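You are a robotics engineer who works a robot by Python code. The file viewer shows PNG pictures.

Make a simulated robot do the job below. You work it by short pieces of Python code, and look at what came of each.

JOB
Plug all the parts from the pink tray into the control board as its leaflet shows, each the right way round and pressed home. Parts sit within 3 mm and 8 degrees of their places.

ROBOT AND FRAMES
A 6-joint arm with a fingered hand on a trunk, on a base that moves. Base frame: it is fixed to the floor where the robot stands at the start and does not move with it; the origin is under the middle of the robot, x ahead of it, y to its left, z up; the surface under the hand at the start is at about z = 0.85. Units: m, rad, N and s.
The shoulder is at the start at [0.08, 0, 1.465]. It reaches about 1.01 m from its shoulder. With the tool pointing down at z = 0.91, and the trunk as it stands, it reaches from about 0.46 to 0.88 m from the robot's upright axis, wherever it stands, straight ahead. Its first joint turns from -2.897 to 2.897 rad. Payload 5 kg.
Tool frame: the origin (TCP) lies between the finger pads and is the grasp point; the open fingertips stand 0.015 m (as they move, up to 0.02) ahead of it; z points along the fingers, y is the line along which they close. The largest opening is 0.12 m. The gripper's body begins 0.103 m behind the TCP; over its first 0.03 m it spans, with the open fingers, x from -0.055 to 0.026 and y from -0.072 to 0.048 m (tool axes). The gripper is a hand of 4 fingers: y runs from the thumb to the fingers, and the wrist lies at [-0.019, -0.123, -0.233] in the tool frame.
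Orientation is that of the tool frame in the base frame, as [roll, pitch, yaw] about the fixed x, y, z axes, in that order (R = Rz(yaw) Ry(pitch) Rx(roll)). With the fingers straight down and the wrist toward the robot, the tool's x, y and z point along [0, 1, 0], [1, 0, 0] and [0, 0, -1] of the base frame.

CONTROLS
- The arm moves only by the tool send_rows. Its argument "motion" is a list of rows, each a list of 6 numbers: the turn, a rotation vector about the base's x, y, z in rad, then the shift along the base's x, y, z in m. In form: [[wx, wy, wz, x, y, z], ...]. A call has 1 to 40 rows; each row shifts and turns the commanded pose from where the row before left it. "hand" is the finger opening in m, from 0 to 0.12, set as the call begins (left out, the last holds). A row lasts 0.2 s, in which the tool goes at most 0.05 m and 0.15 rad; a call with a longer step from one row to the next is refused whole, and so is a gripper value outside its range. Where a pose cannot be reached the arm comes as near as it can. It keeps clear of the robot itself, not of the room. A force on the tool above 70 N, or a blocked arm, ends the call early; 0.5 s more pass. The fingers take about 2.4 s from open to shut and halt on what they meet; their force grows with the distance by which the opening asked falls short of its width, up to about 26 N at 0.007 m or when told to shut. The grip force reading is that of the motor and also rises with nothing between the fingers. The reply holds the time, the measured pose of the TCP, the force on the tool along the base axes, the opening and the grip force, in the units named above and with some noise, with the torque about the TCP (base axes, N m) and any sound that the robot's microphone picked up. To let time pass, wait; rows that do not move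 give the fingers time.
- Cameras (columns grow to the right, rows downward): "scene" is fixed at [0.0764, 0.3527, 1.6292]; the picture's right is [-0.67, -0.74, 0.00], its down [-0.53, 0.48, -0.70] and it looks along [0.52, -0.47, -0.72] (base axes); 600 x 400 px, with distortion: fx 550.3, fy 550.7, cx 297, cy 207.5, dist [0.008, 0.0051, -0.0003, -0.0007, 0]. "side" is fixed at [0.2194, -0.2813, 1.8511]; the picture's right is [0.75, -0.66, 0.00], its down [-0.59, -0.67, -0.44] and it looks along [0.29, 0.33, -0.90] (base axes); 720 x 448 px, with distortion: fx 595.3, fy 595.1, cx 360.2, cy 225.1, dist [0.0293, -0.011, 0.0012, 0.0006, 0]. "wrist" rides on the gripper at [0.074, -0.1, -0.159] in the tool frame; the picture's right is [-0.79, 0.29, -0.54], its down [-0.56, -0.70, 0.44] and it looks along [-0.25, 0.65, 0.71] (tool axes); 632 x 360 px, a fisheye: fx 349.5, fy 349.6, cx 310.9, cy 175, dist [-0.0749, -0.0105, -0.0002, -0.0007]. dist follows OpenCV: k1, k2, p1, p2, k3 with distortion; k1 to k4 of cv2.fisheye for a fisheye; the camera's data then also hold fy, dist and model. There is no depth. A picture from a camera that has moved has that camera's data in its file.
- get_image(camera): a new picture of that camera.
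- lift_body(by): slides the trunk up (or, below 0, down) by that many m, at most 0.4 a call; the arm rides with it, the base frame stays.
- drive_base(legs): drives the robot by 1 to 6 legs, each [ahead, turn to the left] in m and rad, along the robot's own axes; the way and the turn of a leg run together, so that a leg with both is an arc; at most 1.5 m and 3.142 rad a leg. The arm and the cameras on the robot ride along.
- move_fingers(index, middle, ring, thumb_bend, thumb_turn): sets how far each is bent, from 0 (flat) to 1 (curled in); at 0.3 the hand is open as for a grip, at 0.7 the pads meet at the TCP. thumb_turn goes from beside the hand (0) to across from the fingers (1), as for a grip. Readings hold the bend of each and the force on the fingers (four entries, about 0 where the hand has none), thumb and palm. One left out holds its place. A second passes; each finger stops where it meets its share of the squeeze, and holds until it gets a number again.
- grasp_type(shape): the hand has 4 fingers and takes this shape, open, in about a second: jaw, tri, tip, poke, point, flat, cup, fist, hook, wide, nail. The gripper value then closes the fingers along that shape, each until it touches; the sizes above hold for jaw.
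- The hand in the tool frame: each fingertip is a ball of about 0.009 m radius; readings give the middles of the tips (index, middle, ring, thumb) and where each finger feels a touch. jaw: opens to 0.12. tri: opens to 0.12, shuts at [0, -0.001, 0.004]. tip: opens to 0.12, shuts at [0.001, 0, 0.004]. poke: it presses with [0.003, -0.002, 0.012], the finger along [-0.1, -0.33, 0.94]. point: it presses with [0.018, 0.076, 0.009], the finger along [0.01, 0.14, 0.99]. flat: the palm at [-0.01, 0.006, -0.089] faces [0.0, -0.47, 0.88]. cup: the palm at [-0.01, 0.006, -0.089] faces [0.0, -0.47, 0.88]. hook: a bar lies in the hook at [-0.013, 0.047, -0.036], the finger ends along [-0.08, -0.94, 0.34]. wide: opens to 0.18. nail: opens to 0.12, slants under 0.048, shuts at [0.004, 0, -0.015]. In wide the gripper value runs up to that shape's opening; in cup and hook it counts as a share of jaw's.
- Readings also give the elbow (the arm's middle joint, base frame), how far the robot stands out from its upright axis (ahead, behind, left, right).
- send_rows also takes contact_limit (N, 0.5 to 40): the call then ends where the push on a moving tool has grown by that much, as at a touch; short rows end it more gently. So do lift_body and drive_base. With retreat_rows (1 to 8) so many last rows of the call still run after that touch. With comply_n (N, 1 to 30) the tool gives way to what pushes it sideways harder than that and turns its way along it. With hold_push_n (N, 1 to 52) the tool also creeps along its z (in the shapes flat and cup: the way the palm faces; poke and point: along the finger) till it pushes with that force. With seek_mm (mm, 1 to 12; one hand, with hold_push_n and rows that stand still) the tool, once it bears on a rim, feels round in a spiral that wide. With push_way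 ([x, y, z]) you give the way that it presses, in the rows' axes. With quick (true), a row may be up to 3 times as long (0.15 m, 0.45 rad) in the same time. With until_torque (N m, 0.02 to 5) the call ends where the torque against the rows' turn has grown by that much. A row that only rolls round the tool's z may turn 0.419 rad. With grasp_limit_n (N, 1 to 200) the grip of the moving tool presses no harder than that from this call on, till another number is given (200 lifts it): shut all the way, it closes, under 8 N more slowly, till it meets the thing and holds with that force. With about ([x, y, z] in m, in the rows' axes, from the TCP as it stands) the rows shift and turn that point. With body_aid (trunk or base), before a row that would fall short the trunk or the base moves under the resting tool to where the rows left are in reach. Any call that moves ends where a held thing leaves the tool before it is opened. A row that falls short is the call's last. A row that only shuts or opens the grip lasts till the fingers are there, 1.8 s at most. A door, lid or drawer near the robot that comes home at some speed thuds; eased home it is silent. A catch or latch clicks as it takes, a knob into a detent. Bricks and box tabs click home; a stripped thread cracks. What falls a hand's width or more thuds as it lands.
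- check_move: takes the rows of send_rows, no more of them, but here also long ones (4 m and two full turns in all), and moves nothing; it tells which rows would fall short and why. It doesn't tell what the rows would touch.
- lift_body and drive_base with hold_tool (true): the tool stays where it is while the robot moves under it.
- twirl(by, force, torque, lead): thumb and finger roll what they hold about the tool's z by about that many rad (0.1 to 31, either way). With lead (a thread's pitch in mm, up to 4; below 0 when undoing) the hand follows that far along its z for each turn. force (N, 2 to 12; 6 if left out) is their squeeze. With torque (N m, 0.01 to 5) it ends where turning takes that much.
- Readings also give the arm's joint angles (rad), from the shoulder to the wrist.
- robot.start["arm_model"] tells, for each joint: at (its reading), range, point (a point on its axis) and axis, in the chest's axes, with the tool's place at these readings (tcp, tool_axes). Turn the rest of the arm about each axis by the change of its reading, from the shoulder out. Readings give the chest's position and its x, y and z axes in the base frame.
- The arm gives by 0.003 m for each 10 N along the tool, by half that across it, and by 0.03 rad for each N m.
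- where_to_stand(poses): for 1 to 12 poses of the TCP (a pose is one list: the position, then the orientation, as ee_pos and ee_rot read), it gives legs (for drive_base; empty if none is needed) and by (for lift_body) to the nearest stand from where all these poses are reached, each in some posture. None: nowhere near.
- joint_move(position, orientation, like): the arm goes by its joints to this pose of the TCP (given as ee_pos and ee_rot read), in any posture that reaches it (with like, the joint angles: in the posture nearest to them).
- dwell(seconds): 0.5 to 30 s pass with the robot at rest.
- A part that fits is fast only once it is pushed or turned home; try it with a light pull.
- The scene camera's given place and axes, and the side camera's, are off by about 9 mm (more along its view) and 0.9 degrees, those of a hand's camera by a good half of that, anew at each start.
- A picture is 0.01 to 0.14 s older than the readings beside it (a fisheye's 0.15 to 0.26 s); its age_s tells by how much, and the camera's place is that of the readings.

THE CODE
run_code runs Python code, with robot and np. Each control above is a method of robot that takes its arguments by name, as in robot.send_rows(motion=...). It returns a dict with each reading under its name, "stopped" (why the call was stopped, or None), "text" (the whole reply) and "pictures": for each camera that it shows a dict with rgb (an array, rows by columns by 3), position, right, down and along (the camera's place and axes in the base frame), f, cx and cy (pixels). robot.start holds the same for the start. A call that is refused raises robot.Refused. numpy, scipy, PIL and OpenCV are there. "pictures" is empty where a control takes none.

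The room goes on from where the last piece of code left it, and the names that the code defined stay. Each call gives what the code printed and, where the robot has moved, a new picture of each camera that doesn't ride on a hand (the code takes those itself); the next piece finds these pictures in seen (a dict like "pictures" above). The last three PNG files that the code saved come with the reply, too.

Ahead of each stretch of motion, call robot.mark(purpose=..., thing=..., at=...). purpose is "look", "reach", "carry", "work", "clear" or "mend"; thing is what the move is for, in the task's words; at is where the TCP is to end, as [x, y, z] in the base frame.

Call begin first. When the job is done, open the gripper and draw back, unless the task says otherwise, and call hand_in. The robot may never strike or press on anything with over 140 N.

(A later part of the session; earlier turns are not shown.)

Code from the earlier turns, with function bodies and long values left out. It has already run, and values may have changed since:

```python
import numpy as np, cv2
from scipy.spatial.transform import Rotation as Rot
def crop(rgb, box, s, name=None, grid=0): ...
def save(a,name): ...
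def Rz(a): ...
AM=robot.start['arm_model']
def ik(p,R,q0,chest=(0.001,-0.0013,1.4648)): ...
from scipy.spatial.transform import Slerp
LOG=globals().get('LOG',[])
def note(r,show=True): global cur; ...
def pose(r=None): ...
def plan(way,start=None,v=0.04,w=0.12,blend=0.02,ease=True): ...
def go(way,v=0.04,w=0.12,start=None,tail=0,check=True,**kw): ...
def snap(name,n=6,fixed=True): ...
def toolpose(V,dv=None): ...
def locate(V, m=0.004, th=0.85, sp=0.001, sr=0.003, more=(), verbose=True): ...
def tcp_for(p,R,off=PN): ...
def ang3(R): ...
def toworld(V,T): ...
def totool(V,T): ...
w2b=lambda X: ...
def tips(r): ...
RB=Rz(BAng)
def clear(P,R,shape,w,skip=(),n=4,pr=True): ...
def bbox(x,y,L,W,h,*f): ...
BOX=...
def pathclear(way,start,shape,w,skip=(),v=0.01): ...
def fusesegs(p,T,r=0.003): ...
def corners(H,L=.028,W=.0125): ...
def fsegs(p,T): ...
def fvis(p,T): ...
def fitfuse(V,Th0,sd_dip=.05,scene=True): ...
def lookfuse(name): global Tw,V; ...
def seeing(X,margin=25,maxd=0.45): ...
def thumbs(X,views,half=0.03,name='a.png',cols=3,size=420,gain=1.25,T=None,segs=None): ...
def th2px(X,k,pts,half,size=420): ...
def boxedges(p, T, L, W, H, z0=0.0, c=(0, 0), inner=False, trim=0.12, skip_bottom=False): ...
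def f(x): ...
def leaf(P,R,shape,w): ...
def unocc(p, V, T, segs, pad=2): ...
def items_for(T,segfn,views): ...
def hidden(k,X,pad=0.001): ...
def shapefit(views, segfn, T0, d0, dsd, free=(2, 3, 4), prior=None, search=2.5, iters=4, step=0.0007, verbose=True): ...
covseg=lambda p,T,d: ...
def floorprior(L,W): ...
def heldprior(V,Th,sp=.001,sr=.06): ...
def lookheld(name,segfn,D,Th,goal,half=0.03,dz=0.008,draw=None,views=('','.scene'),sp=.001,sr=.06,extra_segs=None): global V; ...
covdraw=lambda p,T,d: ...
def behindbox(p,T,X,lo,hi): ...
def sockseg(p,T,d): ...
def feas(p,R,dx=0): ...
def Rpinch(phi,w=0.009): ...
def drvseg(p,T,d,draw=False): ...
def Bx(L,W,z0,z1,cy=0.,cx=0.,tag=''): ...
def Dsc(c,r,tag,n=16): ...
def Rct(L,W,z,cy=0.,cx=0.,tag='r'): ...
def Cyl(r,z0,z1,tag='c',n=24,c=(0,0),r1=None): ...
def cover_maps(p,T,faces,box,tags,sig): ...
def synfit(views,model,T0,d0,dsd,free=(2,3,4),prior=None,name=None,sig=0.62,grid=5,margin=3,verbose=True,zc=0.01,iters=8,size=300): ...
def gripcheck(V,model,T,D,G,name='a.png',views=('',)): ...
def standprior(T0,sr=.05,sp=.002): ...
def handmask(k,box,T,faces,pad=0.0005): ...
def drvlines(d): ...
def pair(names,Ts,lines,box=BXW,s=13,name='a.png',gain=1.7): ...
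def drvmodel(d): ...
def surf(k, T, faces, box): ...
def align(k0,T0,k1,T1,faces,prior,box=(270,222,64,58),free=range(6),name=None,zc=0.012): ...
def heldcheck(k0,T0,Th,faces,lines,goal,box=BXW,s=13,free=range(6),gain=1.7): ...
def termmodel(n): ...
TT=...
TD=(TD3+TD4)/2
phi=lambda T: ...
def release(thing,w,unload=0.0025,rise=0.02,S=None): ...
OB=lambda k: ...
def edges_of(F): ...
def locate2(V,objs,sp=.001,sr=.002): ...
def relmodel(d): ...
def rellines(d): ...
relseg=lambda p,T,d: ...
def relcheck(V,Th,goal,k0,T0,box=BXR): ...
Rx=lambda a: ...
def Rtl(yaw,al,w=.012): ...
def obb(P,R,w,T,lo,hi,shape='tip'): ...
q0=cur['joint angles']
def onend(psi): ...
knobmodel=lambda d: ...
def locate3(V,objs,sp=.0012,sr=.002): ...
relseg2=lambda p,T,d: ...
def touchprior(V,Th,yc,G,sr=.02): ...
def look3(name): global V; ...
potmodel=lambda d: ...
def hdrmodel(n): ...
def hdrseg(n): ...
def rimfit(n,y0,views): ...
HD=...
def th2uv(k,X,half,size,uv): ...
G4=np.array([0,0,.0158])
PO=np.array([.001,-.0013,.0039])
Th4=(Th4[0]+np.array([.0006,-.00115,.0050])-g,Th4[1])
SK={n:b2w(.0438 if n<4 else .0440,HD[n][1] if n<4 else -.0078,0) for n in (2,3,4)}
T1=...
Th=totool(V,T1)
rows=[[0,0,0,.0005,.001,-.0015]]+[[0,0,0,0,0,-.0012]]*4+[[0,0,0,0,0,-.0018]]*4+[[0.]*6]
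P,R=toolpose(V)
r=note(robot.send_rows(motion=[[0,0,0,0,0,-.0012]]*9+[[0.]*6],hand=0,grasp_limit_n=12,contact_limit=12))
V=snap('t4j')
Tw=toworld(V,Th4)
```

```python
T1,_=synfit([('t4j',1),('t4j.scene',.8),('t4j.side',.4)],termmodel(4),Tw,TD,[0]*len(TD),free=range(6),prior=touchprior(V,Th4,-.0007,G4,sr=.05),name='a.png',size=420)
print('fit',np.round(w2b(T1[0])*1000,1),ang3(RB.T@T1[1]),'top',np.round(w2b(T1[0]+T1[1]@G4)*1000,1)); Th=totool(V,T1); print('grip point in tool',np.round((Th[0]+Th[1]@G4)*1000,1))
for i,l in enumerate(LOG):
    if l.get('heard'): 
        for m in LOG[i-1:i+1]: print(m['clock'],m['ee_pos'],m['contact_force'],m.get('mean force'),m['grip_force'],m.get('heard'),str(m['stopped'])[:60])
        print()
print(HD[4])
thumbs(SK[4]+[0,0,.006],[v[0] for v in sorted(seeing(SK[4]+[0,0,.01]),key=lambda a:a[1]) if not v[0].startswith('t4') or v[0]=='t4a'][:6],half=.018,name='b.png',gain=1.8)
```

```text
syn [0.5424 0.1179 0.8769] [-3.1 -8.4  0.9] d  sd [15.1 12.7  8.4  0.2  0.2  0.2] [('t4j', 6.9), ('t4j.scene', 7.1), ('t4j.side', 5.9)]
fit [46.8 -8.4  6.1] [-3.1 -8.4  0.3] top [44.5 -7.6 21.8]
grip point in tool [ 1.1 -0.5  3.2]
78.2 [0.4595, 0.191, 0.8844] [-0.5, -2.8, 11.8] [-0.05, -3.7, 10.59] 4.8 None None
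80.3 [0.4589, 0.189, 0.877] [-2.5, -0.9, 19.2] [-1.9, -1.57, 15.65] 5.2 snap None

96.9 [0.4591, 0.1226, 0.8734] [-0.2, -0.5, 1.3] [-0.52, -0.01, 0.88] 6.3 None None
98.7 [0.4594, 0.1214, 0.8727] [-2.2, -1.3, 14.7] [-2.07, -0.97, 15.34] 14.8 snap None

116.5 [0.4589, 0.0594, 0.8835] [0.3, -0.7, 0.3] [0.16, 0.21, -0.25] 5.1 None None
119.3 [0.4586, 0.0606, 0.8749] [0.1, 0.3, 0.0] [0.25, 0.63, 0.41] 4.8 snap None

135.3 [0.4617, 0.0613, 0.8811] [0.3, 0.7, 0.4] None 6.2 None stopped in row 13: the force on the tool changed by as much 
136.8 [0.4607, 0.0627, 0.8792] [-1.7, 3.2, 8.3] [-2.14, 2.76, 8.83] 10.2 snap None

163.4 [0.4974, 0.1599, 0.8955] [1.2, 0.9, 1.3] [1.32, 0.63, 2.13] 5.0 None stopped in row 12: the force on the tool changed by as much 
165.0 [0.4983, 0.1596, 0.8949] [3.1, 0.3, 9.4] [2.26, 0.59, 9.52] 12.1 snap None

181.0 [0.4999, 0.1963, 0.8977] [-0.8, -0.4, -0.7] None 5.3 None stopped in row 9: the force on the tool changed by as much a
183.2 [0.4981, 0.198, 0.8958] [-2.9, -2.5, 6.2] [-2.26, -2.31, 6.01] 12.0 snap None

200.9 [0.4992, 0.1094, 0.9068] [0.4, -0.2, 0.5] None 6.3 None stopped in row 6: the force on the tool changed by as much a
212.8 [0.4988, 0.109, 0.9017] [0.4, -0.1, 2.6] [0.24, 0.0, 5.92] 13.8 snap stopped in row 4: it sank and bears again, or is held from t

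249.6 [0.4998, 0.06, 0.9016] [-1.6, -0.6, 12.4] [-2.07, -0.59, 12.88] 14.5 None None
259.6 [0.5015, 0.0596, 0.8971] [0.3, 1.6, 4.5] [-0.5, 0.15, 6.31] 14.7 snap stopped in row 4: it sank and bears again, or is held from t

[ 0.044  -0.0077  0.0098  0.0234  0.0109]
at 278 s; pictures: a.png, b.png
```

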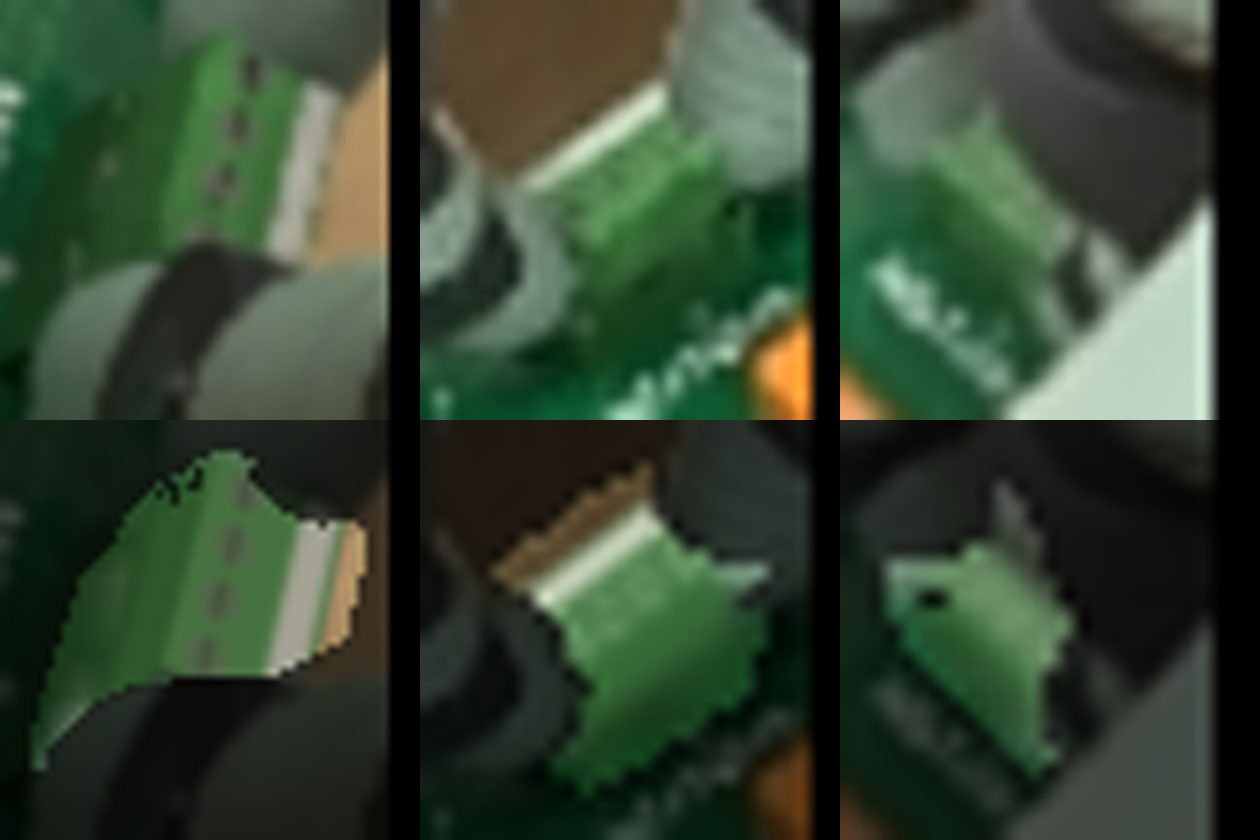

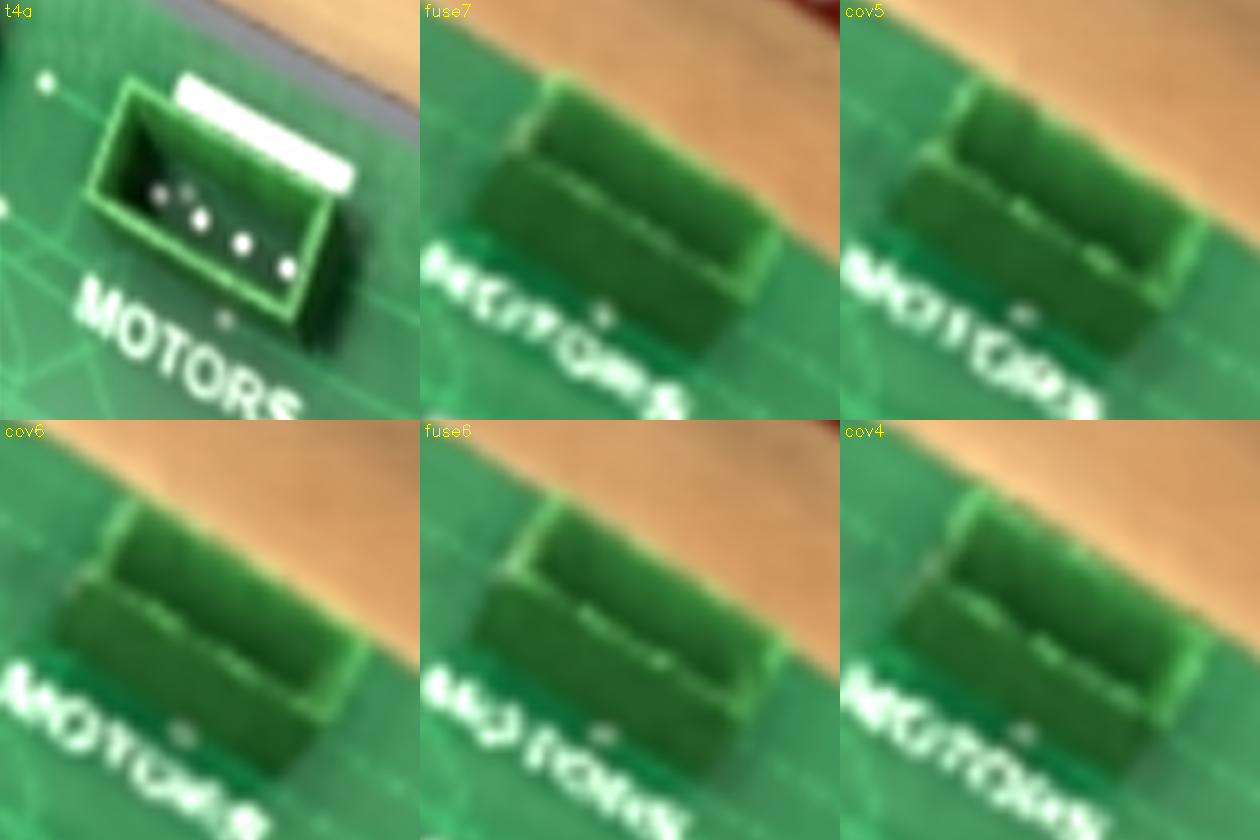

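```python
P,R=toolpose(V)
robot.mark(purpose='work',thing='4-pin green terminal',at=[float(x) for x in P+[-.0007,0,-.004]])
r=note(robot.send_rows(motion=[[0.]*6]*4,hand=0,grasp_limit_n=15,hold_push_n=15,seek_mm=1.5,push_way=[0,0,-1])); tips(r); print('\n'.join(r['text'].splitlines()[-9:]))
V=snap('t4k'); locate(V)
Tw=toworld(V,Th4); print(np.round(w2b(Tw[0])*1000,1),ang3(RB.T@Tw[1]))
thumbs(Tw[0]+[0,0,.008],['t4k','t4k.scene','t4k.side'],half=.025,name='b.png')
```

```text
t 294.6 stop None pos [0.543, 0.1181, 0.8962] rot [3.088, 0.002, 3.094] F [1.9, -0.8, 4.4] M [-0.03, -0.01, 0.01] open 0.0114 grip 15.1 ff [15.1, 0.0, 0.1, 0.1, 16.5, 0.0]
   tips [0.0027, 0.016, 0.0051] [0.0009, -0.018, 0.0044] touch [[0.0026, 0.0091, 0.0047], None, None, [0.001, -0.0111, 0.0042]] mean [0.5, -0.49, 5.19] heard None
joint angles: [0.033, 0.414, 0.0, 1.613, 0.749, -1.904, -1.257]
elbow: [0.232, -0.0075, 1.0075]
joints allow a turn about the tool's z of: [2.618, -0.175]
the tool went since the first touch: [-0.0007, -0.0001, -0.0002]
trunk travel left (down, up): [-0.645, 0.195]
robot x, y, heading: [-0.0457, -0.001, -0.002]
stands out: [0.652, 0.296, 0.338, 0.338]
chest position: [-0.0462, 0.0003, 1.3646]
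chest axes: [[1.0, -0.0002, 0.0], [0.0002, 1.0, 0.0002], [0.0, -0.0002, 1.0]]
t4k marks 16 / 17 rms 0.18 pos [0.5407 0.118  0.8955] yaw 87.40 | vis-ee [-2.3 -0.1 -0.7] [ 0.4 -0.8  2.1] | vis-cam [ 0.4 -0.4  0.6 -1.   0.  -1. ]
[44.6 -8.8  3.9] [ 0.8 -0.3  0. ]
at 295 s; pictures: scene, side, b.png
```

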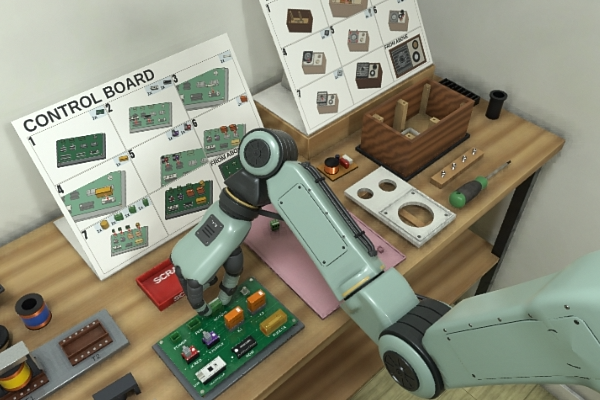

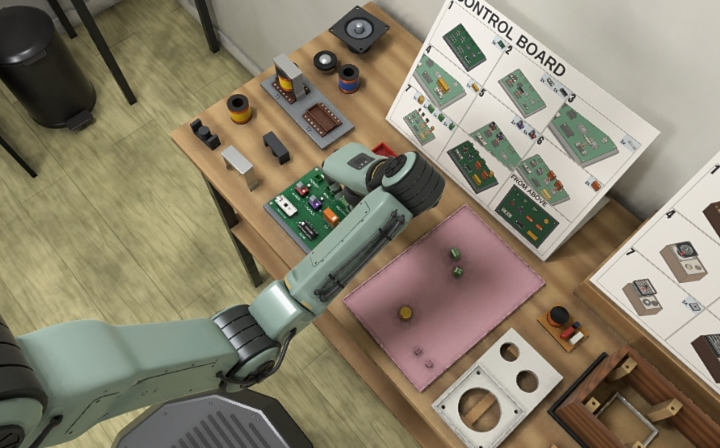

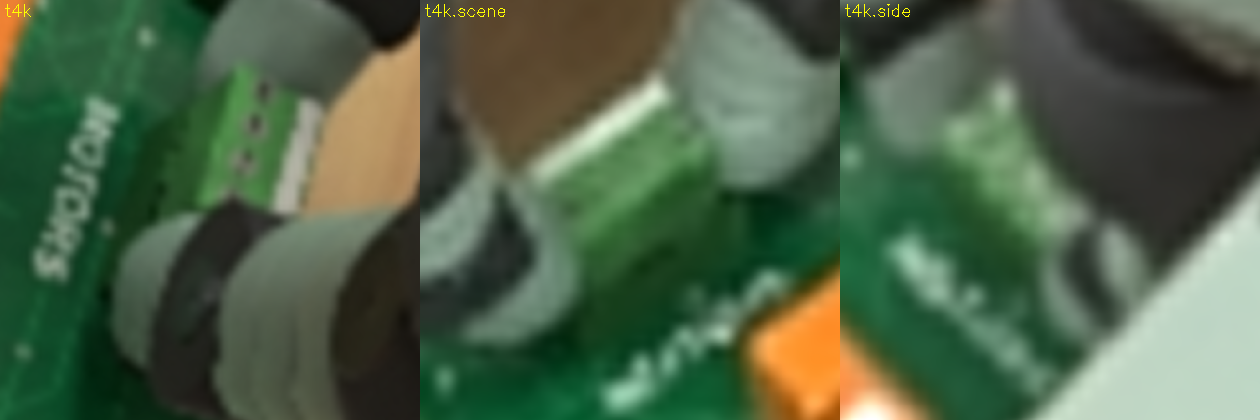

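```python
P,R=toolpose(V)
robot.mark(purpose='work',thing='4-pin green terminal',at=[float(x) for x in P+[0,0,-.003]])
r=note(robot.send_rows(motion=[[0,0,0,0,.0004,-.0012]]+[[0,0,0,0,0,-.0012]]*6+[[0.]*6]*2,hand=0,grasp_limit_n=18,contact_limit=19)); tips(r); print('\n'.join(r['text'].splitlines()[-2:]))
V=snap('t4l'); locate(V)
Tw=toworld(V,Th4); print(np.round(w2b(Tw[0])*1000,1),ang3(RB.T@Tw[1]))
thumbs(SK[4]+[0,0,.012],['t4k','t4k.scene','t4k.side','t4l','t4l.scene','t4l.side'],half=.025,name='b.png',gain=1.6)
```

```text
t 296.5 stop None pos [0.5426, 0.1195, 0.8927] rot [3.087, 0.005, 3.095] F [1.0, -1.3, 11.5] M [0.0, 0.02, -0.01] open 0.012 grip 18.2 ff [19.4, 0.0, 0.1, 0.0, 21.6, 0.0]
   tips [0.002, 0.0144, 0.0059] [0.0009, -0.018, 0.0044] touch [[0.0029, 0.0091, 0.0051], None, None, [0.0012, -0.0103, 0.004]] mean [0.62, -2.92, 11.92] heard snap
chest axes: [[1.0, 0.0001, 0.0009], [-0.0001, 1.0, 0.0005], [-0.0009, -0.0005, 1.0]]
heard: snap
t4l marks 16 / 17 rms 0.15 pos [0.5408 0.1189 0.8909] yaw 87.46 | vis-ee [-1.8 -0.6 -1.8] [-0.6 -0.2  1.9] | vis-cam [ 1.6  1.3 -1.1 -1.4 -0.1 -0.2]
[44.7 -7.9 -0.7] [ 0.8 -0.4  0.1]
at 297 s; pictures: scene, side, b.png
```

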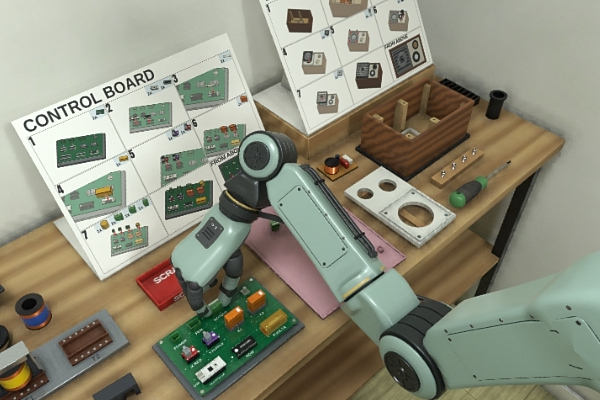

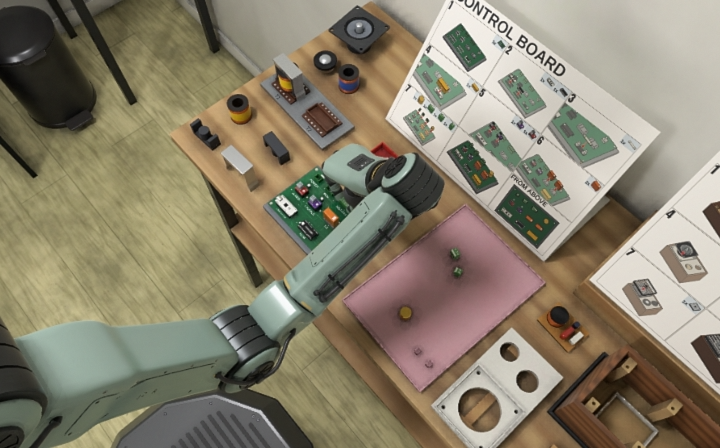

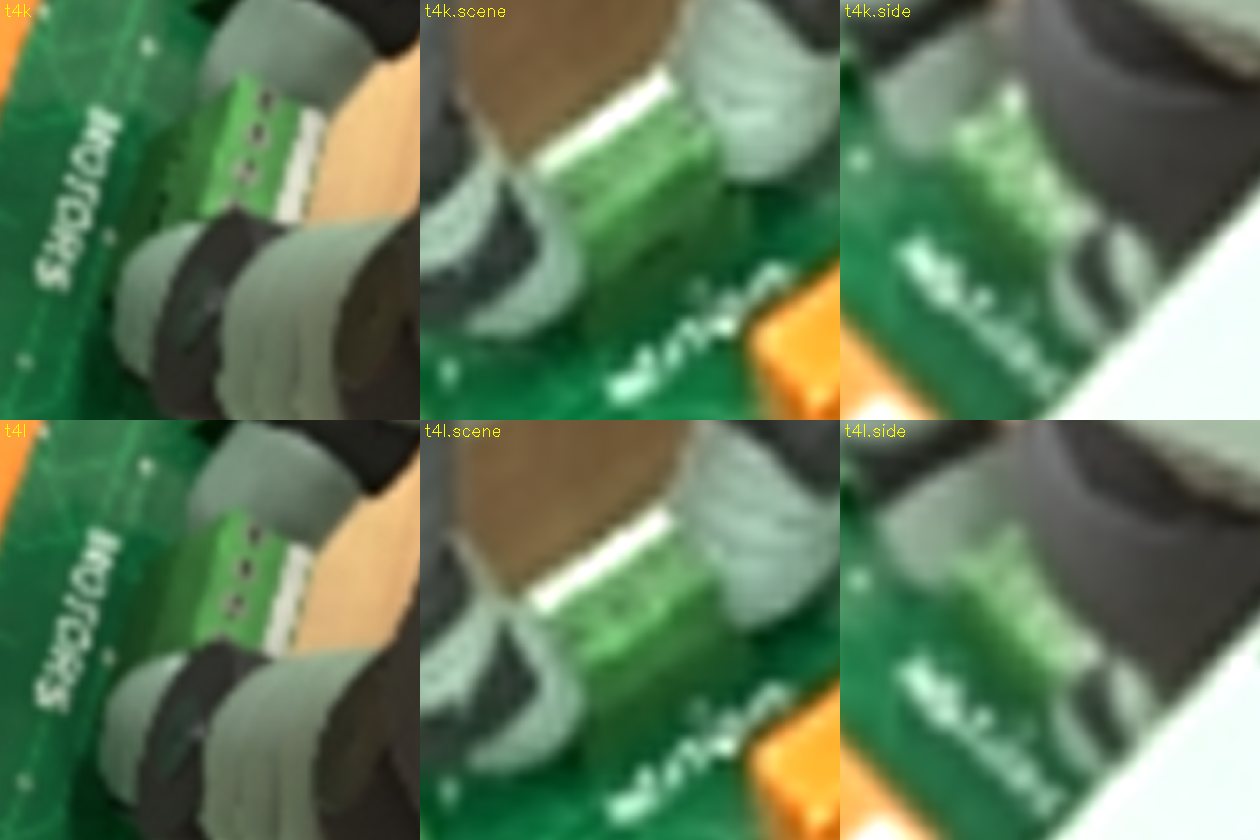

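```python
BOX['s_t4b']=bbox(.044,-.0078,.0203,.0118,.022)
T=TT['t2']; G2=np.array([0,0,.016]); R2=Rtl(phi(T),-15,.0118); PG=tcp_for(T[0]+G2,R2,PO)
S0=toolpose(V); S1=(S0[0]+[0,0,.02+.003],S0[1]); sl=Slerp([0,1],Rot.from_matrix([S0[1],R2]))
way=[(S1[0]+[.008,-.02,.012],sl(.1).as_matrix()),(PG+[-.005,.02,.04],sl(.95).as_matrix()),(PG+[0,0,.024],R2)]
pathclear(way,S1,'tip',.027); clear(PG,R2,'tip',.021,skip=('t2',))
rows=[[0,0,0,0,0,.023]]+plan(way,S1); print(len(rows),robot.check_move(motion=rows+[[0,0,0,0,0,-.024]])['text'])
```

```text
path: least room at [0.5439 0.111  0.9187] [(13.1, 's_t4b', 'inail'), (23.3, 's_t4', 'inail')]
[(2.4, 'floor', 'tnail'), (11.3, 't3', 'index'), (61.1, 'rimL', 'index'), (75.1, 'rimR', 'thumb')]
9 would fall short: row 5, 6, 7 (row 5: joint 5 at its end (1 is at the shoulder); short by 0.025 m and 0.052 rad; another posture of the arm reaches the last pose; with body_aid the robot looks for a place from which the rows are in reach)
fingertips at the last pose, as now bent (base frame): [[0.6, -0.092, 0.863], [0.602, -0.115, 0.937], [0.621, -0.111, 0.951], [0.611, -0.122, 0.862]]
at 297 s; pictures: scene, side
```

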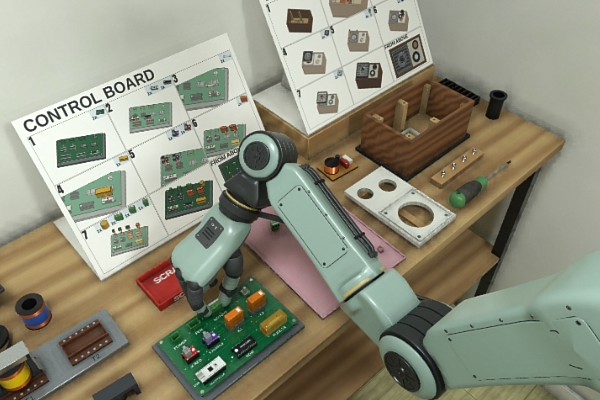

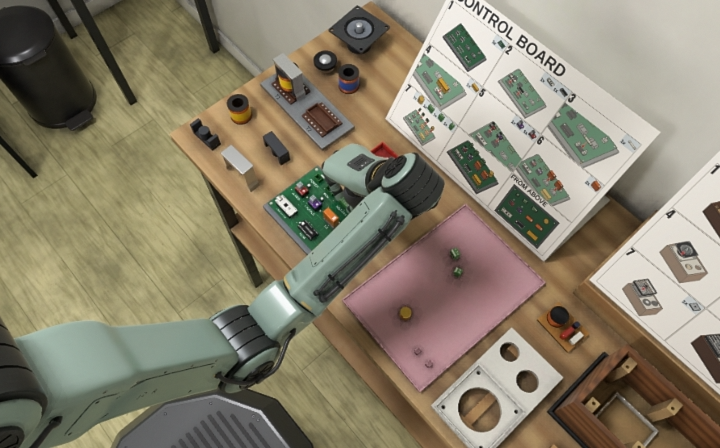

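```python
print(AM['range'])
def marg(p,R,dz=-0.1,dx=0):
    q,e=ik(np.array(p),R,cur['joint angles'],chest=(-0.0466+dx,0,1.465+dz)); return '%s q3 %.2f q5 %.2f'%('ok' if e<1e-3 else 'NO',q[3],q[5])
for dz in (-0.1,-0.05):
  for al in (-15,-20,-25,-30,-35):
    R=Rtl(phi(T),al,.0118); P=tcp_for(T[0]+G2,R,PO); print(dz,al,marg(P,R,dz),'|',marg(P+[0,0,.024],R,dz),'|',marg(P+[-.005,.02,.035],R,dz))
for dz in (-0.1,-0.05):
  for al in (0,10,15,20):
    R=Rtl(phi(TT['t3'])+90,al,.0152); P=tcp_for(TT['t3'][0]+G2,R,PO); print('t3',dz,al,marg(P,R,dz),'|',marg(P+[0,0,.024],R,dz),'|',marg(P+[-.005,.02,.035],R,dz))
```

```text
[[-2.86234, 2.86234], [-1.15192, 2.16421], [0.0, 0.0], [0.03491, 2.56563], [-2.86234, 2.86234], [-2.00713, 2.00713], [-3.00197, 3.00197]]
-0.1 -15 ok q3 1.04 q5 -2.00 | NO q3 1.06 q5 -2.01 | NO q3 1.14 q5 -2.01
-0.1 -20 ok q3 1.11 q5 -1.98 | NO q3 1.15 q5 -2.01 | NO q3 1.24 q5 -2.01
-0.1 -25 ok q3 1.16 q5 -1.95 | ok q3 1.21 q5 -1.99 | NO q3 1.30 q5 -2.01
-0.1 -30 ok q3 1.20 q5 -1.92 | ok q3 1.26 q5 -1.96 | ok q3 1.34 q5 -1.98
-0.1 -35 ok q3 1.23 q5 -1.90 | ok q3 1.29 q5 -1.93 | ok q3 1.37 q5 -1.94
-0.05 -15 ok q3 0.88 q5 -1.88 | ok q3 0.97 q5 -1.94 | ok q3 1.07 q5 -1.97
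-0.05 -20 ok q3 0.96 q5 -1.87 | ok q3 1.03 q5 -1.92 | ok q3 1.14 q5 -1.95
-0.05 -25 ok q3 1.02 q5 -1.85 | ok q3 1.09 q5 -1.90 | ok q3 1.19 q5 -1.92
-0.05 -30 ok q3 1.06 q5 -1.83 | ok q3 1.13 q5 -1.88 | ok q3 1.23 q5 -1.90
-0.05 -35 ok q3 1.09 q5 -1.81 | ok q3 1.16 q5 -1.85 | ok q3 1.26 q5 -1.87
t3 -0.1 0 NO q3 0.03 q5 -1.54 | NO q3 0.03 q5 -1.59 | NO q3 0.03 q5 -1.65
t3 -0.1 10 NO q3 0.03 q5 -1.49 | NO q3 0.03 q5 -1.54 | NO q3 0.03 q5 -1.59
t3 -0.1 15 NO q3 0.03 q5 -1.47 | NO q3 0.03 q5 -1.52 | NO q3 0.03 q5 -1.57
t3 -0.1 20 NO q3 0.03 q5 -1.45 | NO q3 0.03 q5 -1.50 | NO q3 0.03 q5 -1.55
t3 -0.05 0 NO q3 0.03 q5 -1.43 | NO q3 0.03 q5 -1.48 | NO q3 0.03 q5 -1.54
t3 -0.05 10 NO q3 0.03 q5 -1.39 | NO q3 0.03 q5 -1.44 | NO q3 0.03 q5 -1.49
t3 -0.05 15 NO q3 0.03 q5 -1.37 | NO q3 0.03 q5 -1.42 | NO q3 0.03 q5 -1.47
t3 -0.05 20 NO q3 0.03 q5 -1.36 | NO q3 0.03 q5 -1.41 | NO q3 0.03 q5 -1.46
at 297 s; pictures: none, as the robot has not moved
```

```python
def marg(p,R,dz=-0.1,dx=0):
    q,e=ik(np.array(p),R,q0,chest=(-0.0466+dx,0,1.465+dz)); return '%s q3 %.2f q5 %.2f'%('ok' if e<1e-3 else 'NO',q[3],q[5])
for dz in (-0.1,-0.05):
  for al in (0,10,15,20):
    R=Rtl(phi(TT['t3'])+90,al,.0152); P=tcp_for(TT['t3'][0]+G2,R,PO); print('t3',dz,al,marg(P,R,dz),'|',marg(P+[0,0,.024],R,dz),'|',marg(P+[-.005,.02,.035],R,dz),end='  PUT ')
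    R=Rtl(90.5,al,.0152); P=tcp_for(SK[3]+[0,0,.018],R,PO); print(marg(P,R,dz),'|',marg(P+[0,0,.04],R,dz))
```

```text
t3 -0.1 0 ok q3 1.12 q5 -2.00 | NO q3 1.14 q5 -2.01 | NO q3 1.14 q5 -2.01  PUT ok q3 1.61 q5 -1.85 | ok q3 1.67 q5 -1.93
t3 -0.1 10 ok q3 1.29 q5 -1.94 | ok q3 1.34 q5 -1.98 | NO q3 1.37 q5 -2.01  PUT ok q3 1.44 q5 -1.92 | ok q3 1.51 q5 -2.00
t3 -0.1 15 ok q3 1.36 q5 -1.89 | ok q3 1.41 q5 -1.94 | ok q3 1.44 q5 -1.99  PUT ok q3 1.34 q5 -1.95 | NO q3 1.41 q5 -2.01
t3 -0.1 20 ok q3 1.42 q5 -1.85 | ok q3 1.47 q5 -1.89 | ok q3 1.50 q5 -1.94  PUT ok q3 1.24 q5 -1.97 | NO q3 1.30 q5 -2.01
t3 -0.05 0 ok q3 0.98 q5 -1.89 | ok q3 1.05 q5 -1.95 | ok q3 1.10 q5 -2.00  PUT ok q3 1.51 q5 -1.75 | ok q3 1.59 q5 -1.83
t3 -0.05 10 ok q3 1.17 q5 -1.83 | ok q3 1.23 q5 -1.88 | ok q3 1.27 q5 -1.93  PUT ok q3 1.33 q5 -1.83 | ok q3 1.42 q5 -1.90
t3 -0.05 15 ok q3 1.24 q5 -1.79 | ok q3 1.30 q5 -1.84 | ok q3 1.34 q5 -1.89  PUT ok q3 1.23 q5 -1.85 | ok q3 1.32 q5 -1.93
t3 -0.05 20 ok q3 1.30 q5 -1.75 | ok q3 1.36 q5 -1.80 | ok q3 1.40 q5 -1.84  PUT ok q3 1.11 q5 -1.87 | ok q3 1.21 q5 -1.95
at 297 s; pictures: none, as the robot has not moved
```

```python
S0=toolpose(V); E0=pose()
robot.mark(purpose='clear',thing='4-pin green terminal',at=[float(x) for x in S0[0]+[0,0,.053]])
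note(robot.send_rows(motion=[[0,0,0,0,0,.0035]]),False)
r=note(robot.send_rows(motion=[[0.]*6,[0,0,0,0,0,.001]],hand=0.026)); tips(r)
r=note(robot.lift_body(by=0.05)); tips(r)
E1=pose(); S1=(S0[0]+E1[0]-E0[0],E1[1]@E0[1].T@S0[1])
T=TT['t2']; R2=Rtl(phi(T),-20,.0118); PG=tcp_for(T[0]+G2,R2,PO); sl=Slerp([0,1],Rot.from_matrix([S1[1],R2]))
way=[(PG+[-.004,.015,.036],sl(.95).as_matrix()),(PG+[0,0,.024],R2)]
pathclear(way,S1,'tip',.027)
robot.mark(purpose='reach',thing='2-pin green terminal',at=[float(x) for x in PG])
r=go(way,start=S1,hand=0.021,tail=2); tips(r)
V=snap('t2a'); locate(V)
save(V['wrist']['f32']*1.2,'a.png')
```

```text
t 299.2 stop None pos [0.5414, 0.1203, 0.891] rot [3.089, 0.0, 3.096] F [-0.1, 0.0, 0.0] M [-0.03, 0.01, 0.0] open 0.0285 grip 0.1 ff [0.0, 0.0, 0.1, 0.0, 0.1, 0.0]
   tips [0.0006, 0.0226, 0.0054] [-0.0002, -0.0242, 0.0026] touch None mean None heard None
t 300.4 stop None pos [0.5417, 0.1205, 0.9413] rot [3.091, 0.001, 3.093] F [-0.7, 0.0, -0.5] M [0.01, -0.01, 0.0] open 0.0285 grip 0.1 ff [0.1, 0.0, 0.0, 0.1, 0.0, 0.0]
   tips [0.0006, 0.0226, 0.0054] [-0.0002, -0.0242, 0.0026] touch None mean None heard None
path: least room at [ 0.6048 -0.1067  0.8966] [(14.5, 't2', 'thumb'), (18.8, 't3', 'inail')]
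t 302.5 stop None pos [0.6078, -0.1077, 0.896] rot [3.061, 0.342, -2.819] F [-0.1, 0.6, 0.8] M [0.01, 0.04, 0.01] open 0.0194 grip 0.1 ff [0.0, 0.0, 0.0, 0.0, 0.0, 0.1]
   tips [0.0025, 0.0195, 0.0054] [-0.0007, -0.0209, 0.0029] touch None mean [0.46, -0.21, -0.25] heard None
t2a marks 6 / 6 rms 0.25 pos [ 0.6063 -0.1078  0.8971] yaw 110.09 | vis-ee [-1.5 -0.1  1.1] [-1.6 -2.3  0.8] | vis-cam [-1.2  0.1  0.3 -1.9  0.  -0.3]
at 303 s; pictures: scene, side, a.png
```

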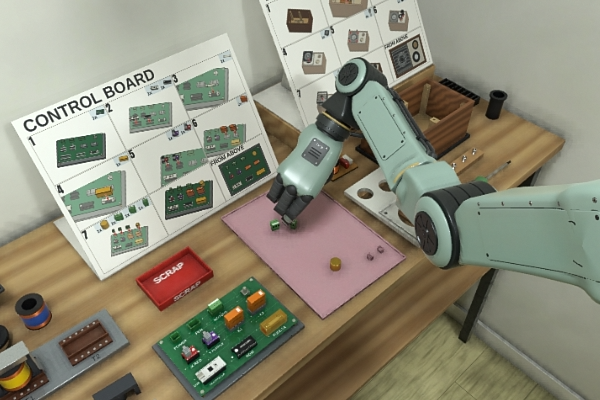

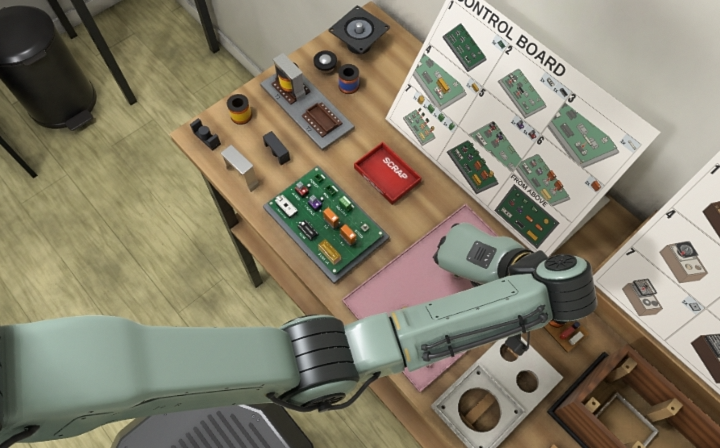

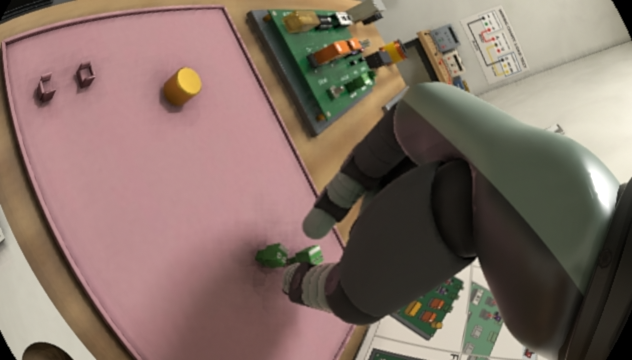

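```python
T1=gripcheck(V,termmodel(2),TT['t2'],TD,G2,name='a.png',views=('',))
T3_,_=synfit([('t2a',1)],termmodel(3),TT['t3'],TD,[0]*len(TD)); print(TT['t3'][0],TT['t2'][0],PG)
Ts=(SK[4]+[0,0,.002],RB)
Ts4,_=synfit([('t2a',1),('t2a.scene',1),('t2a.side',1),('t4l',1)],termmodel(4),Ts,TD,[0]*len(TD),free=(2,3,4,5),name='b.png'); print(np.round(w2b(Ts4[0])*1000,1))
thumbs(TT['t2'][0]+[0,0,.012],['t2a','t2a.scene'],half=.025,name='c.png',cols=2,size=500,T=TT['t2'],segs=edges_of(termmodel(2)(TD)[:10]),gain=1.6)
```

```text
syn [ 0.6057 -0.1072  0.8525] [  0.    0.  112.3] d  sd [9.2 0.  0. ] [('t2a', 4.9)]
grip point in tool [10.  -1.4 26.8] rel yaw 2.2
syn [ 0.6268 -0.0793  0.8525] [  0.    0.  162.8] d  sd [4.7 0.  0. ] [('t2a', 8.5)]
[ 0.6264 -0.0795  0.8525] [ 0.6055 -0.1075  0.8525] [ 0.6048 -0.1067  0.8726]
syn [0.5394 0.1187 0.8727] [ 0.   0.  -0.8] d  sd [3.1 0.  0.  0. ] [('t2a', 8.1), ('t2a.scene', 10.9), ('t2a.side', 15.9), ('t4l', 8.2)]
[43.9 -7.5  1.9]
at 303 s; pictures: a.png, b.png, c.png
```

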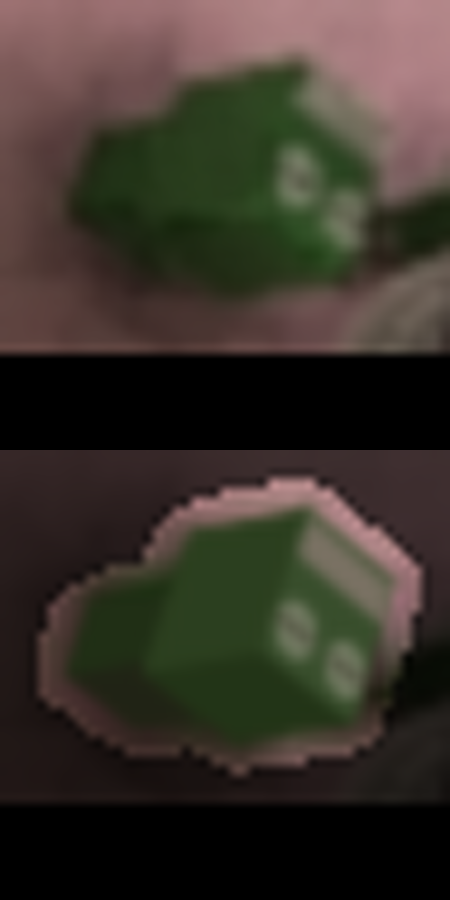

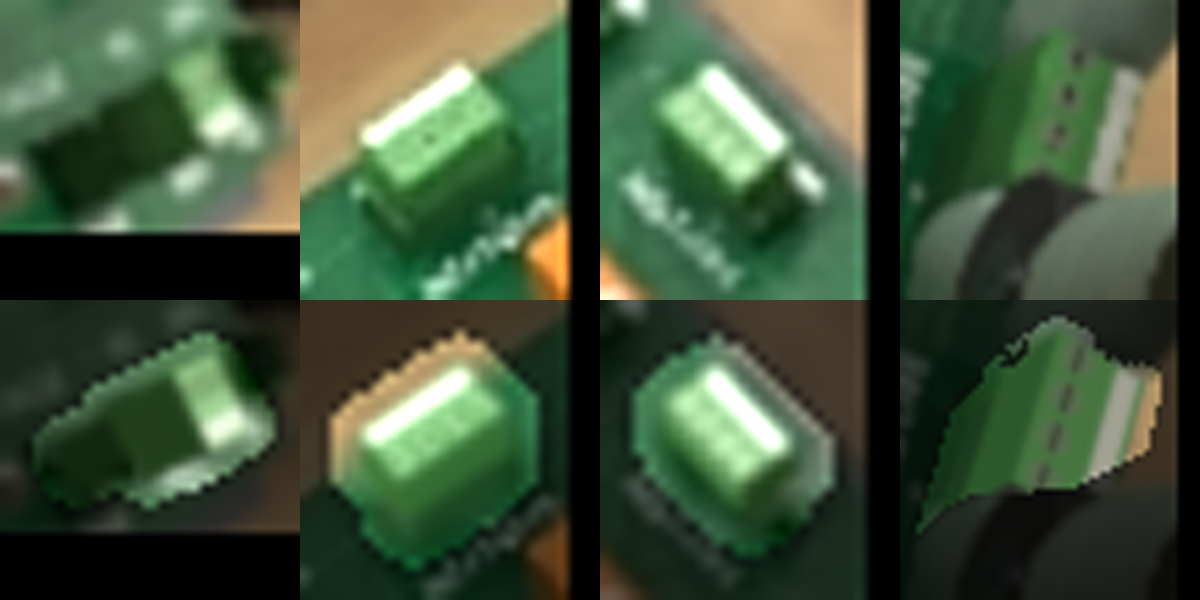

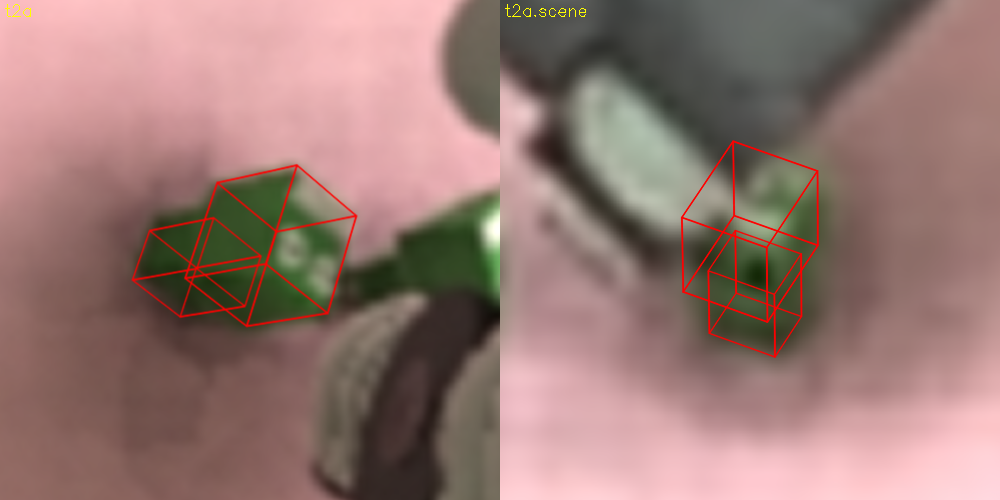

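```python
T2=T1; TT['t3']=T3_; PO2=np.array([.001,-.0007,.0041])
R2=Rtl(phi(T2),-20,.0118); PG=tcp_for(T2[0]+G2,R2,PO2)
robot.mark(purpose='reach',thing='2-pin green terminal',at=[float(x) for x in PG])
r=go([(PG,R2)],v=0.012,start=toolpose(V),contact_limit=3,tail=1); tips(r)
V=snap('t2b'); locate(V)
T1=gripcheck(V,termmodel(2),T2,TD,G2,name='a.png')
save(crop(V['wrist']['f32']*1.6,(240,190,380,310),7),'b.png')
```

```text
t 304.0 stop None pos [0.6065, -0.1059, 0.8737] rot [3.063, 0.34, -2.82] F [-0.4, 0.8, -0.2] M [0.0, -0.01, -0.02] open 0.0194 grip 0.0 ff [0.1, 0.0, 0.0, 0.0, 0.1, 0.0]
   tips [0.0025, 0.0195, 0.0054] [-0.0007, -0.0209, 0.0029] touch None mean None heard None
t2b marks 4 / 4 rms 0.16 pos [ 0.6044 -0.1056  0.8734] yaw 110.02 | vis-ee [-2.1  0.3 -0.3] [ 0.4 -1.3  1.5] | vis-cam [ 1.5  0.4  0.5 -1.9  0.1  0.7]
syn [ 0.6053 -0.1073  0.8525] [  0.    0.  111.4] d  sd [8.3 0.  0. ] [('t2b', 5.3)]
grip point in tool [ 1.3 -2.2  4.5] rel yaw 1.4
at 304 s; pictures: scene, side, a.png, b.png
```

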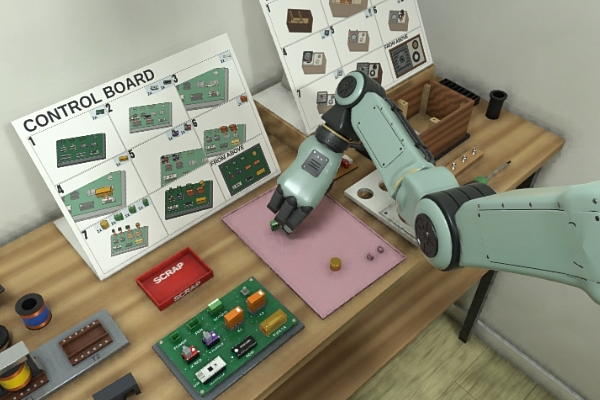

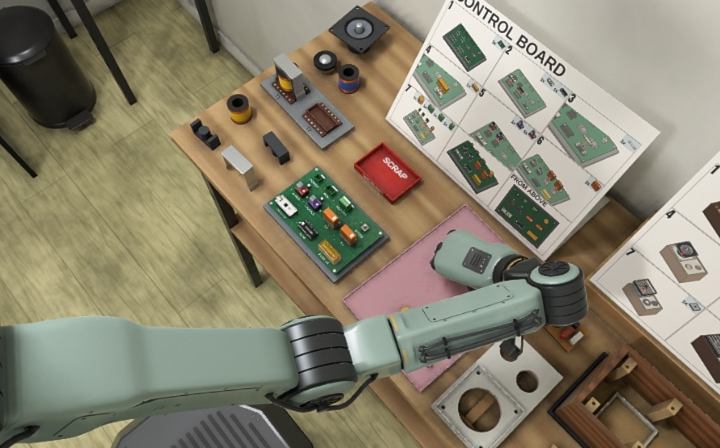

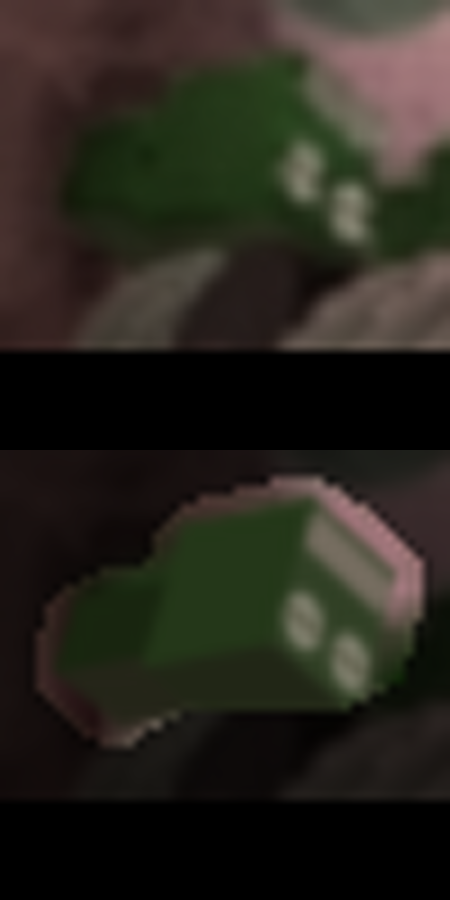

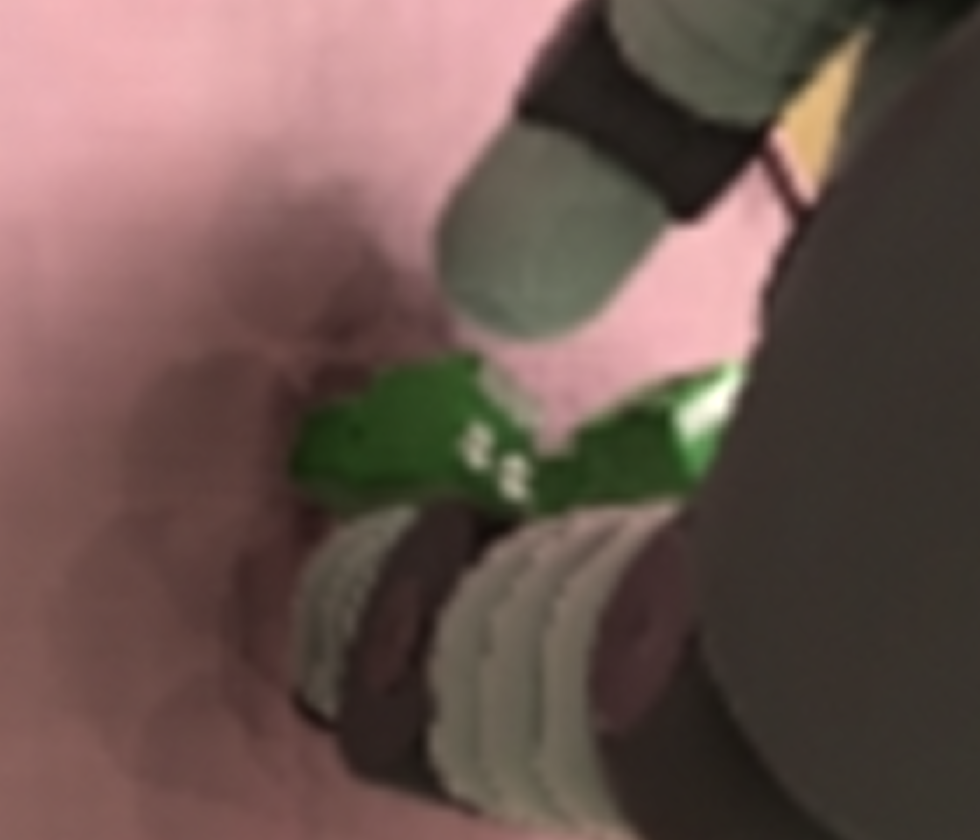

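```python
T2=(T1[0],Rz(np.radians(112))); P,R=toolpose(V); d=R@[0,-.0012,0]; d[2]=0
robot.mark(purpose='reach',thing='2-pin green terminal',at=[float(x) for x in P+d])
r=note(robot.send_rows(motion=[[0,0,0,*map(float,d)],[0.]*6,[0.]*6,[0.]*6],hand=0.0,grasp_limit_n=6)); tips(r)
V=snap('t2c'); locate(V)
T1,_=synfit([('t2c',1)],termmodel(2),T2,TD,[0]*len(TD),free=range(6),prior=standprior(T2),name='a.png',size=450)
Th=totool(V,T1); print('grip point in tool',np.round((Th[0]+Th[1]@G2)*1000,1))
save(crop(V['wrist']['f32']*1.6,(240,190,380,310),7),'b.png')
```

```text
t 305.3 stop None pos [0.6056, -0.1083, 0.8732] rot [3.063, 0.34, -2.82] F [-0.9, -0.6, -0.6] M [0.02, 0.0, 0.0] open 0.0057 grip 6.1 ff [5.8, 0.0, 0.1, 0.1, 5.7, 0.1]
   tips [0.0016, 0.0118, 0.0051] [0.0006, -0.0151, 0.0036] touch [[0.0021, 0.0051, 0.0051], None, None, [0.0007, -0.0068, 0.0042]] mean [0.18, 0.03, -0.01] heard None
t2c marks 3 / 3 rms 0.18 pos [ 0.6052 -0.1065  0.8729] yaw 110.07 | vis-ee [-0.4  1.8 -0.3] [ 0.2 -2.   2.4] | vis-cam [ 0.4  0.   0.8 -1.4 -0.2 -0.1]
syn [ 0.6055 -0.1079  0.8524] [  4.   -0.9 114.7] d  sd [16.7 14.2 26.3  0.2  0.3  0.2] [('t2c', 3.8)]
grip point in tool [ 0.6 -2.   4.5]
at 305 s; pictures: scene, side, a.png, b.png
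```

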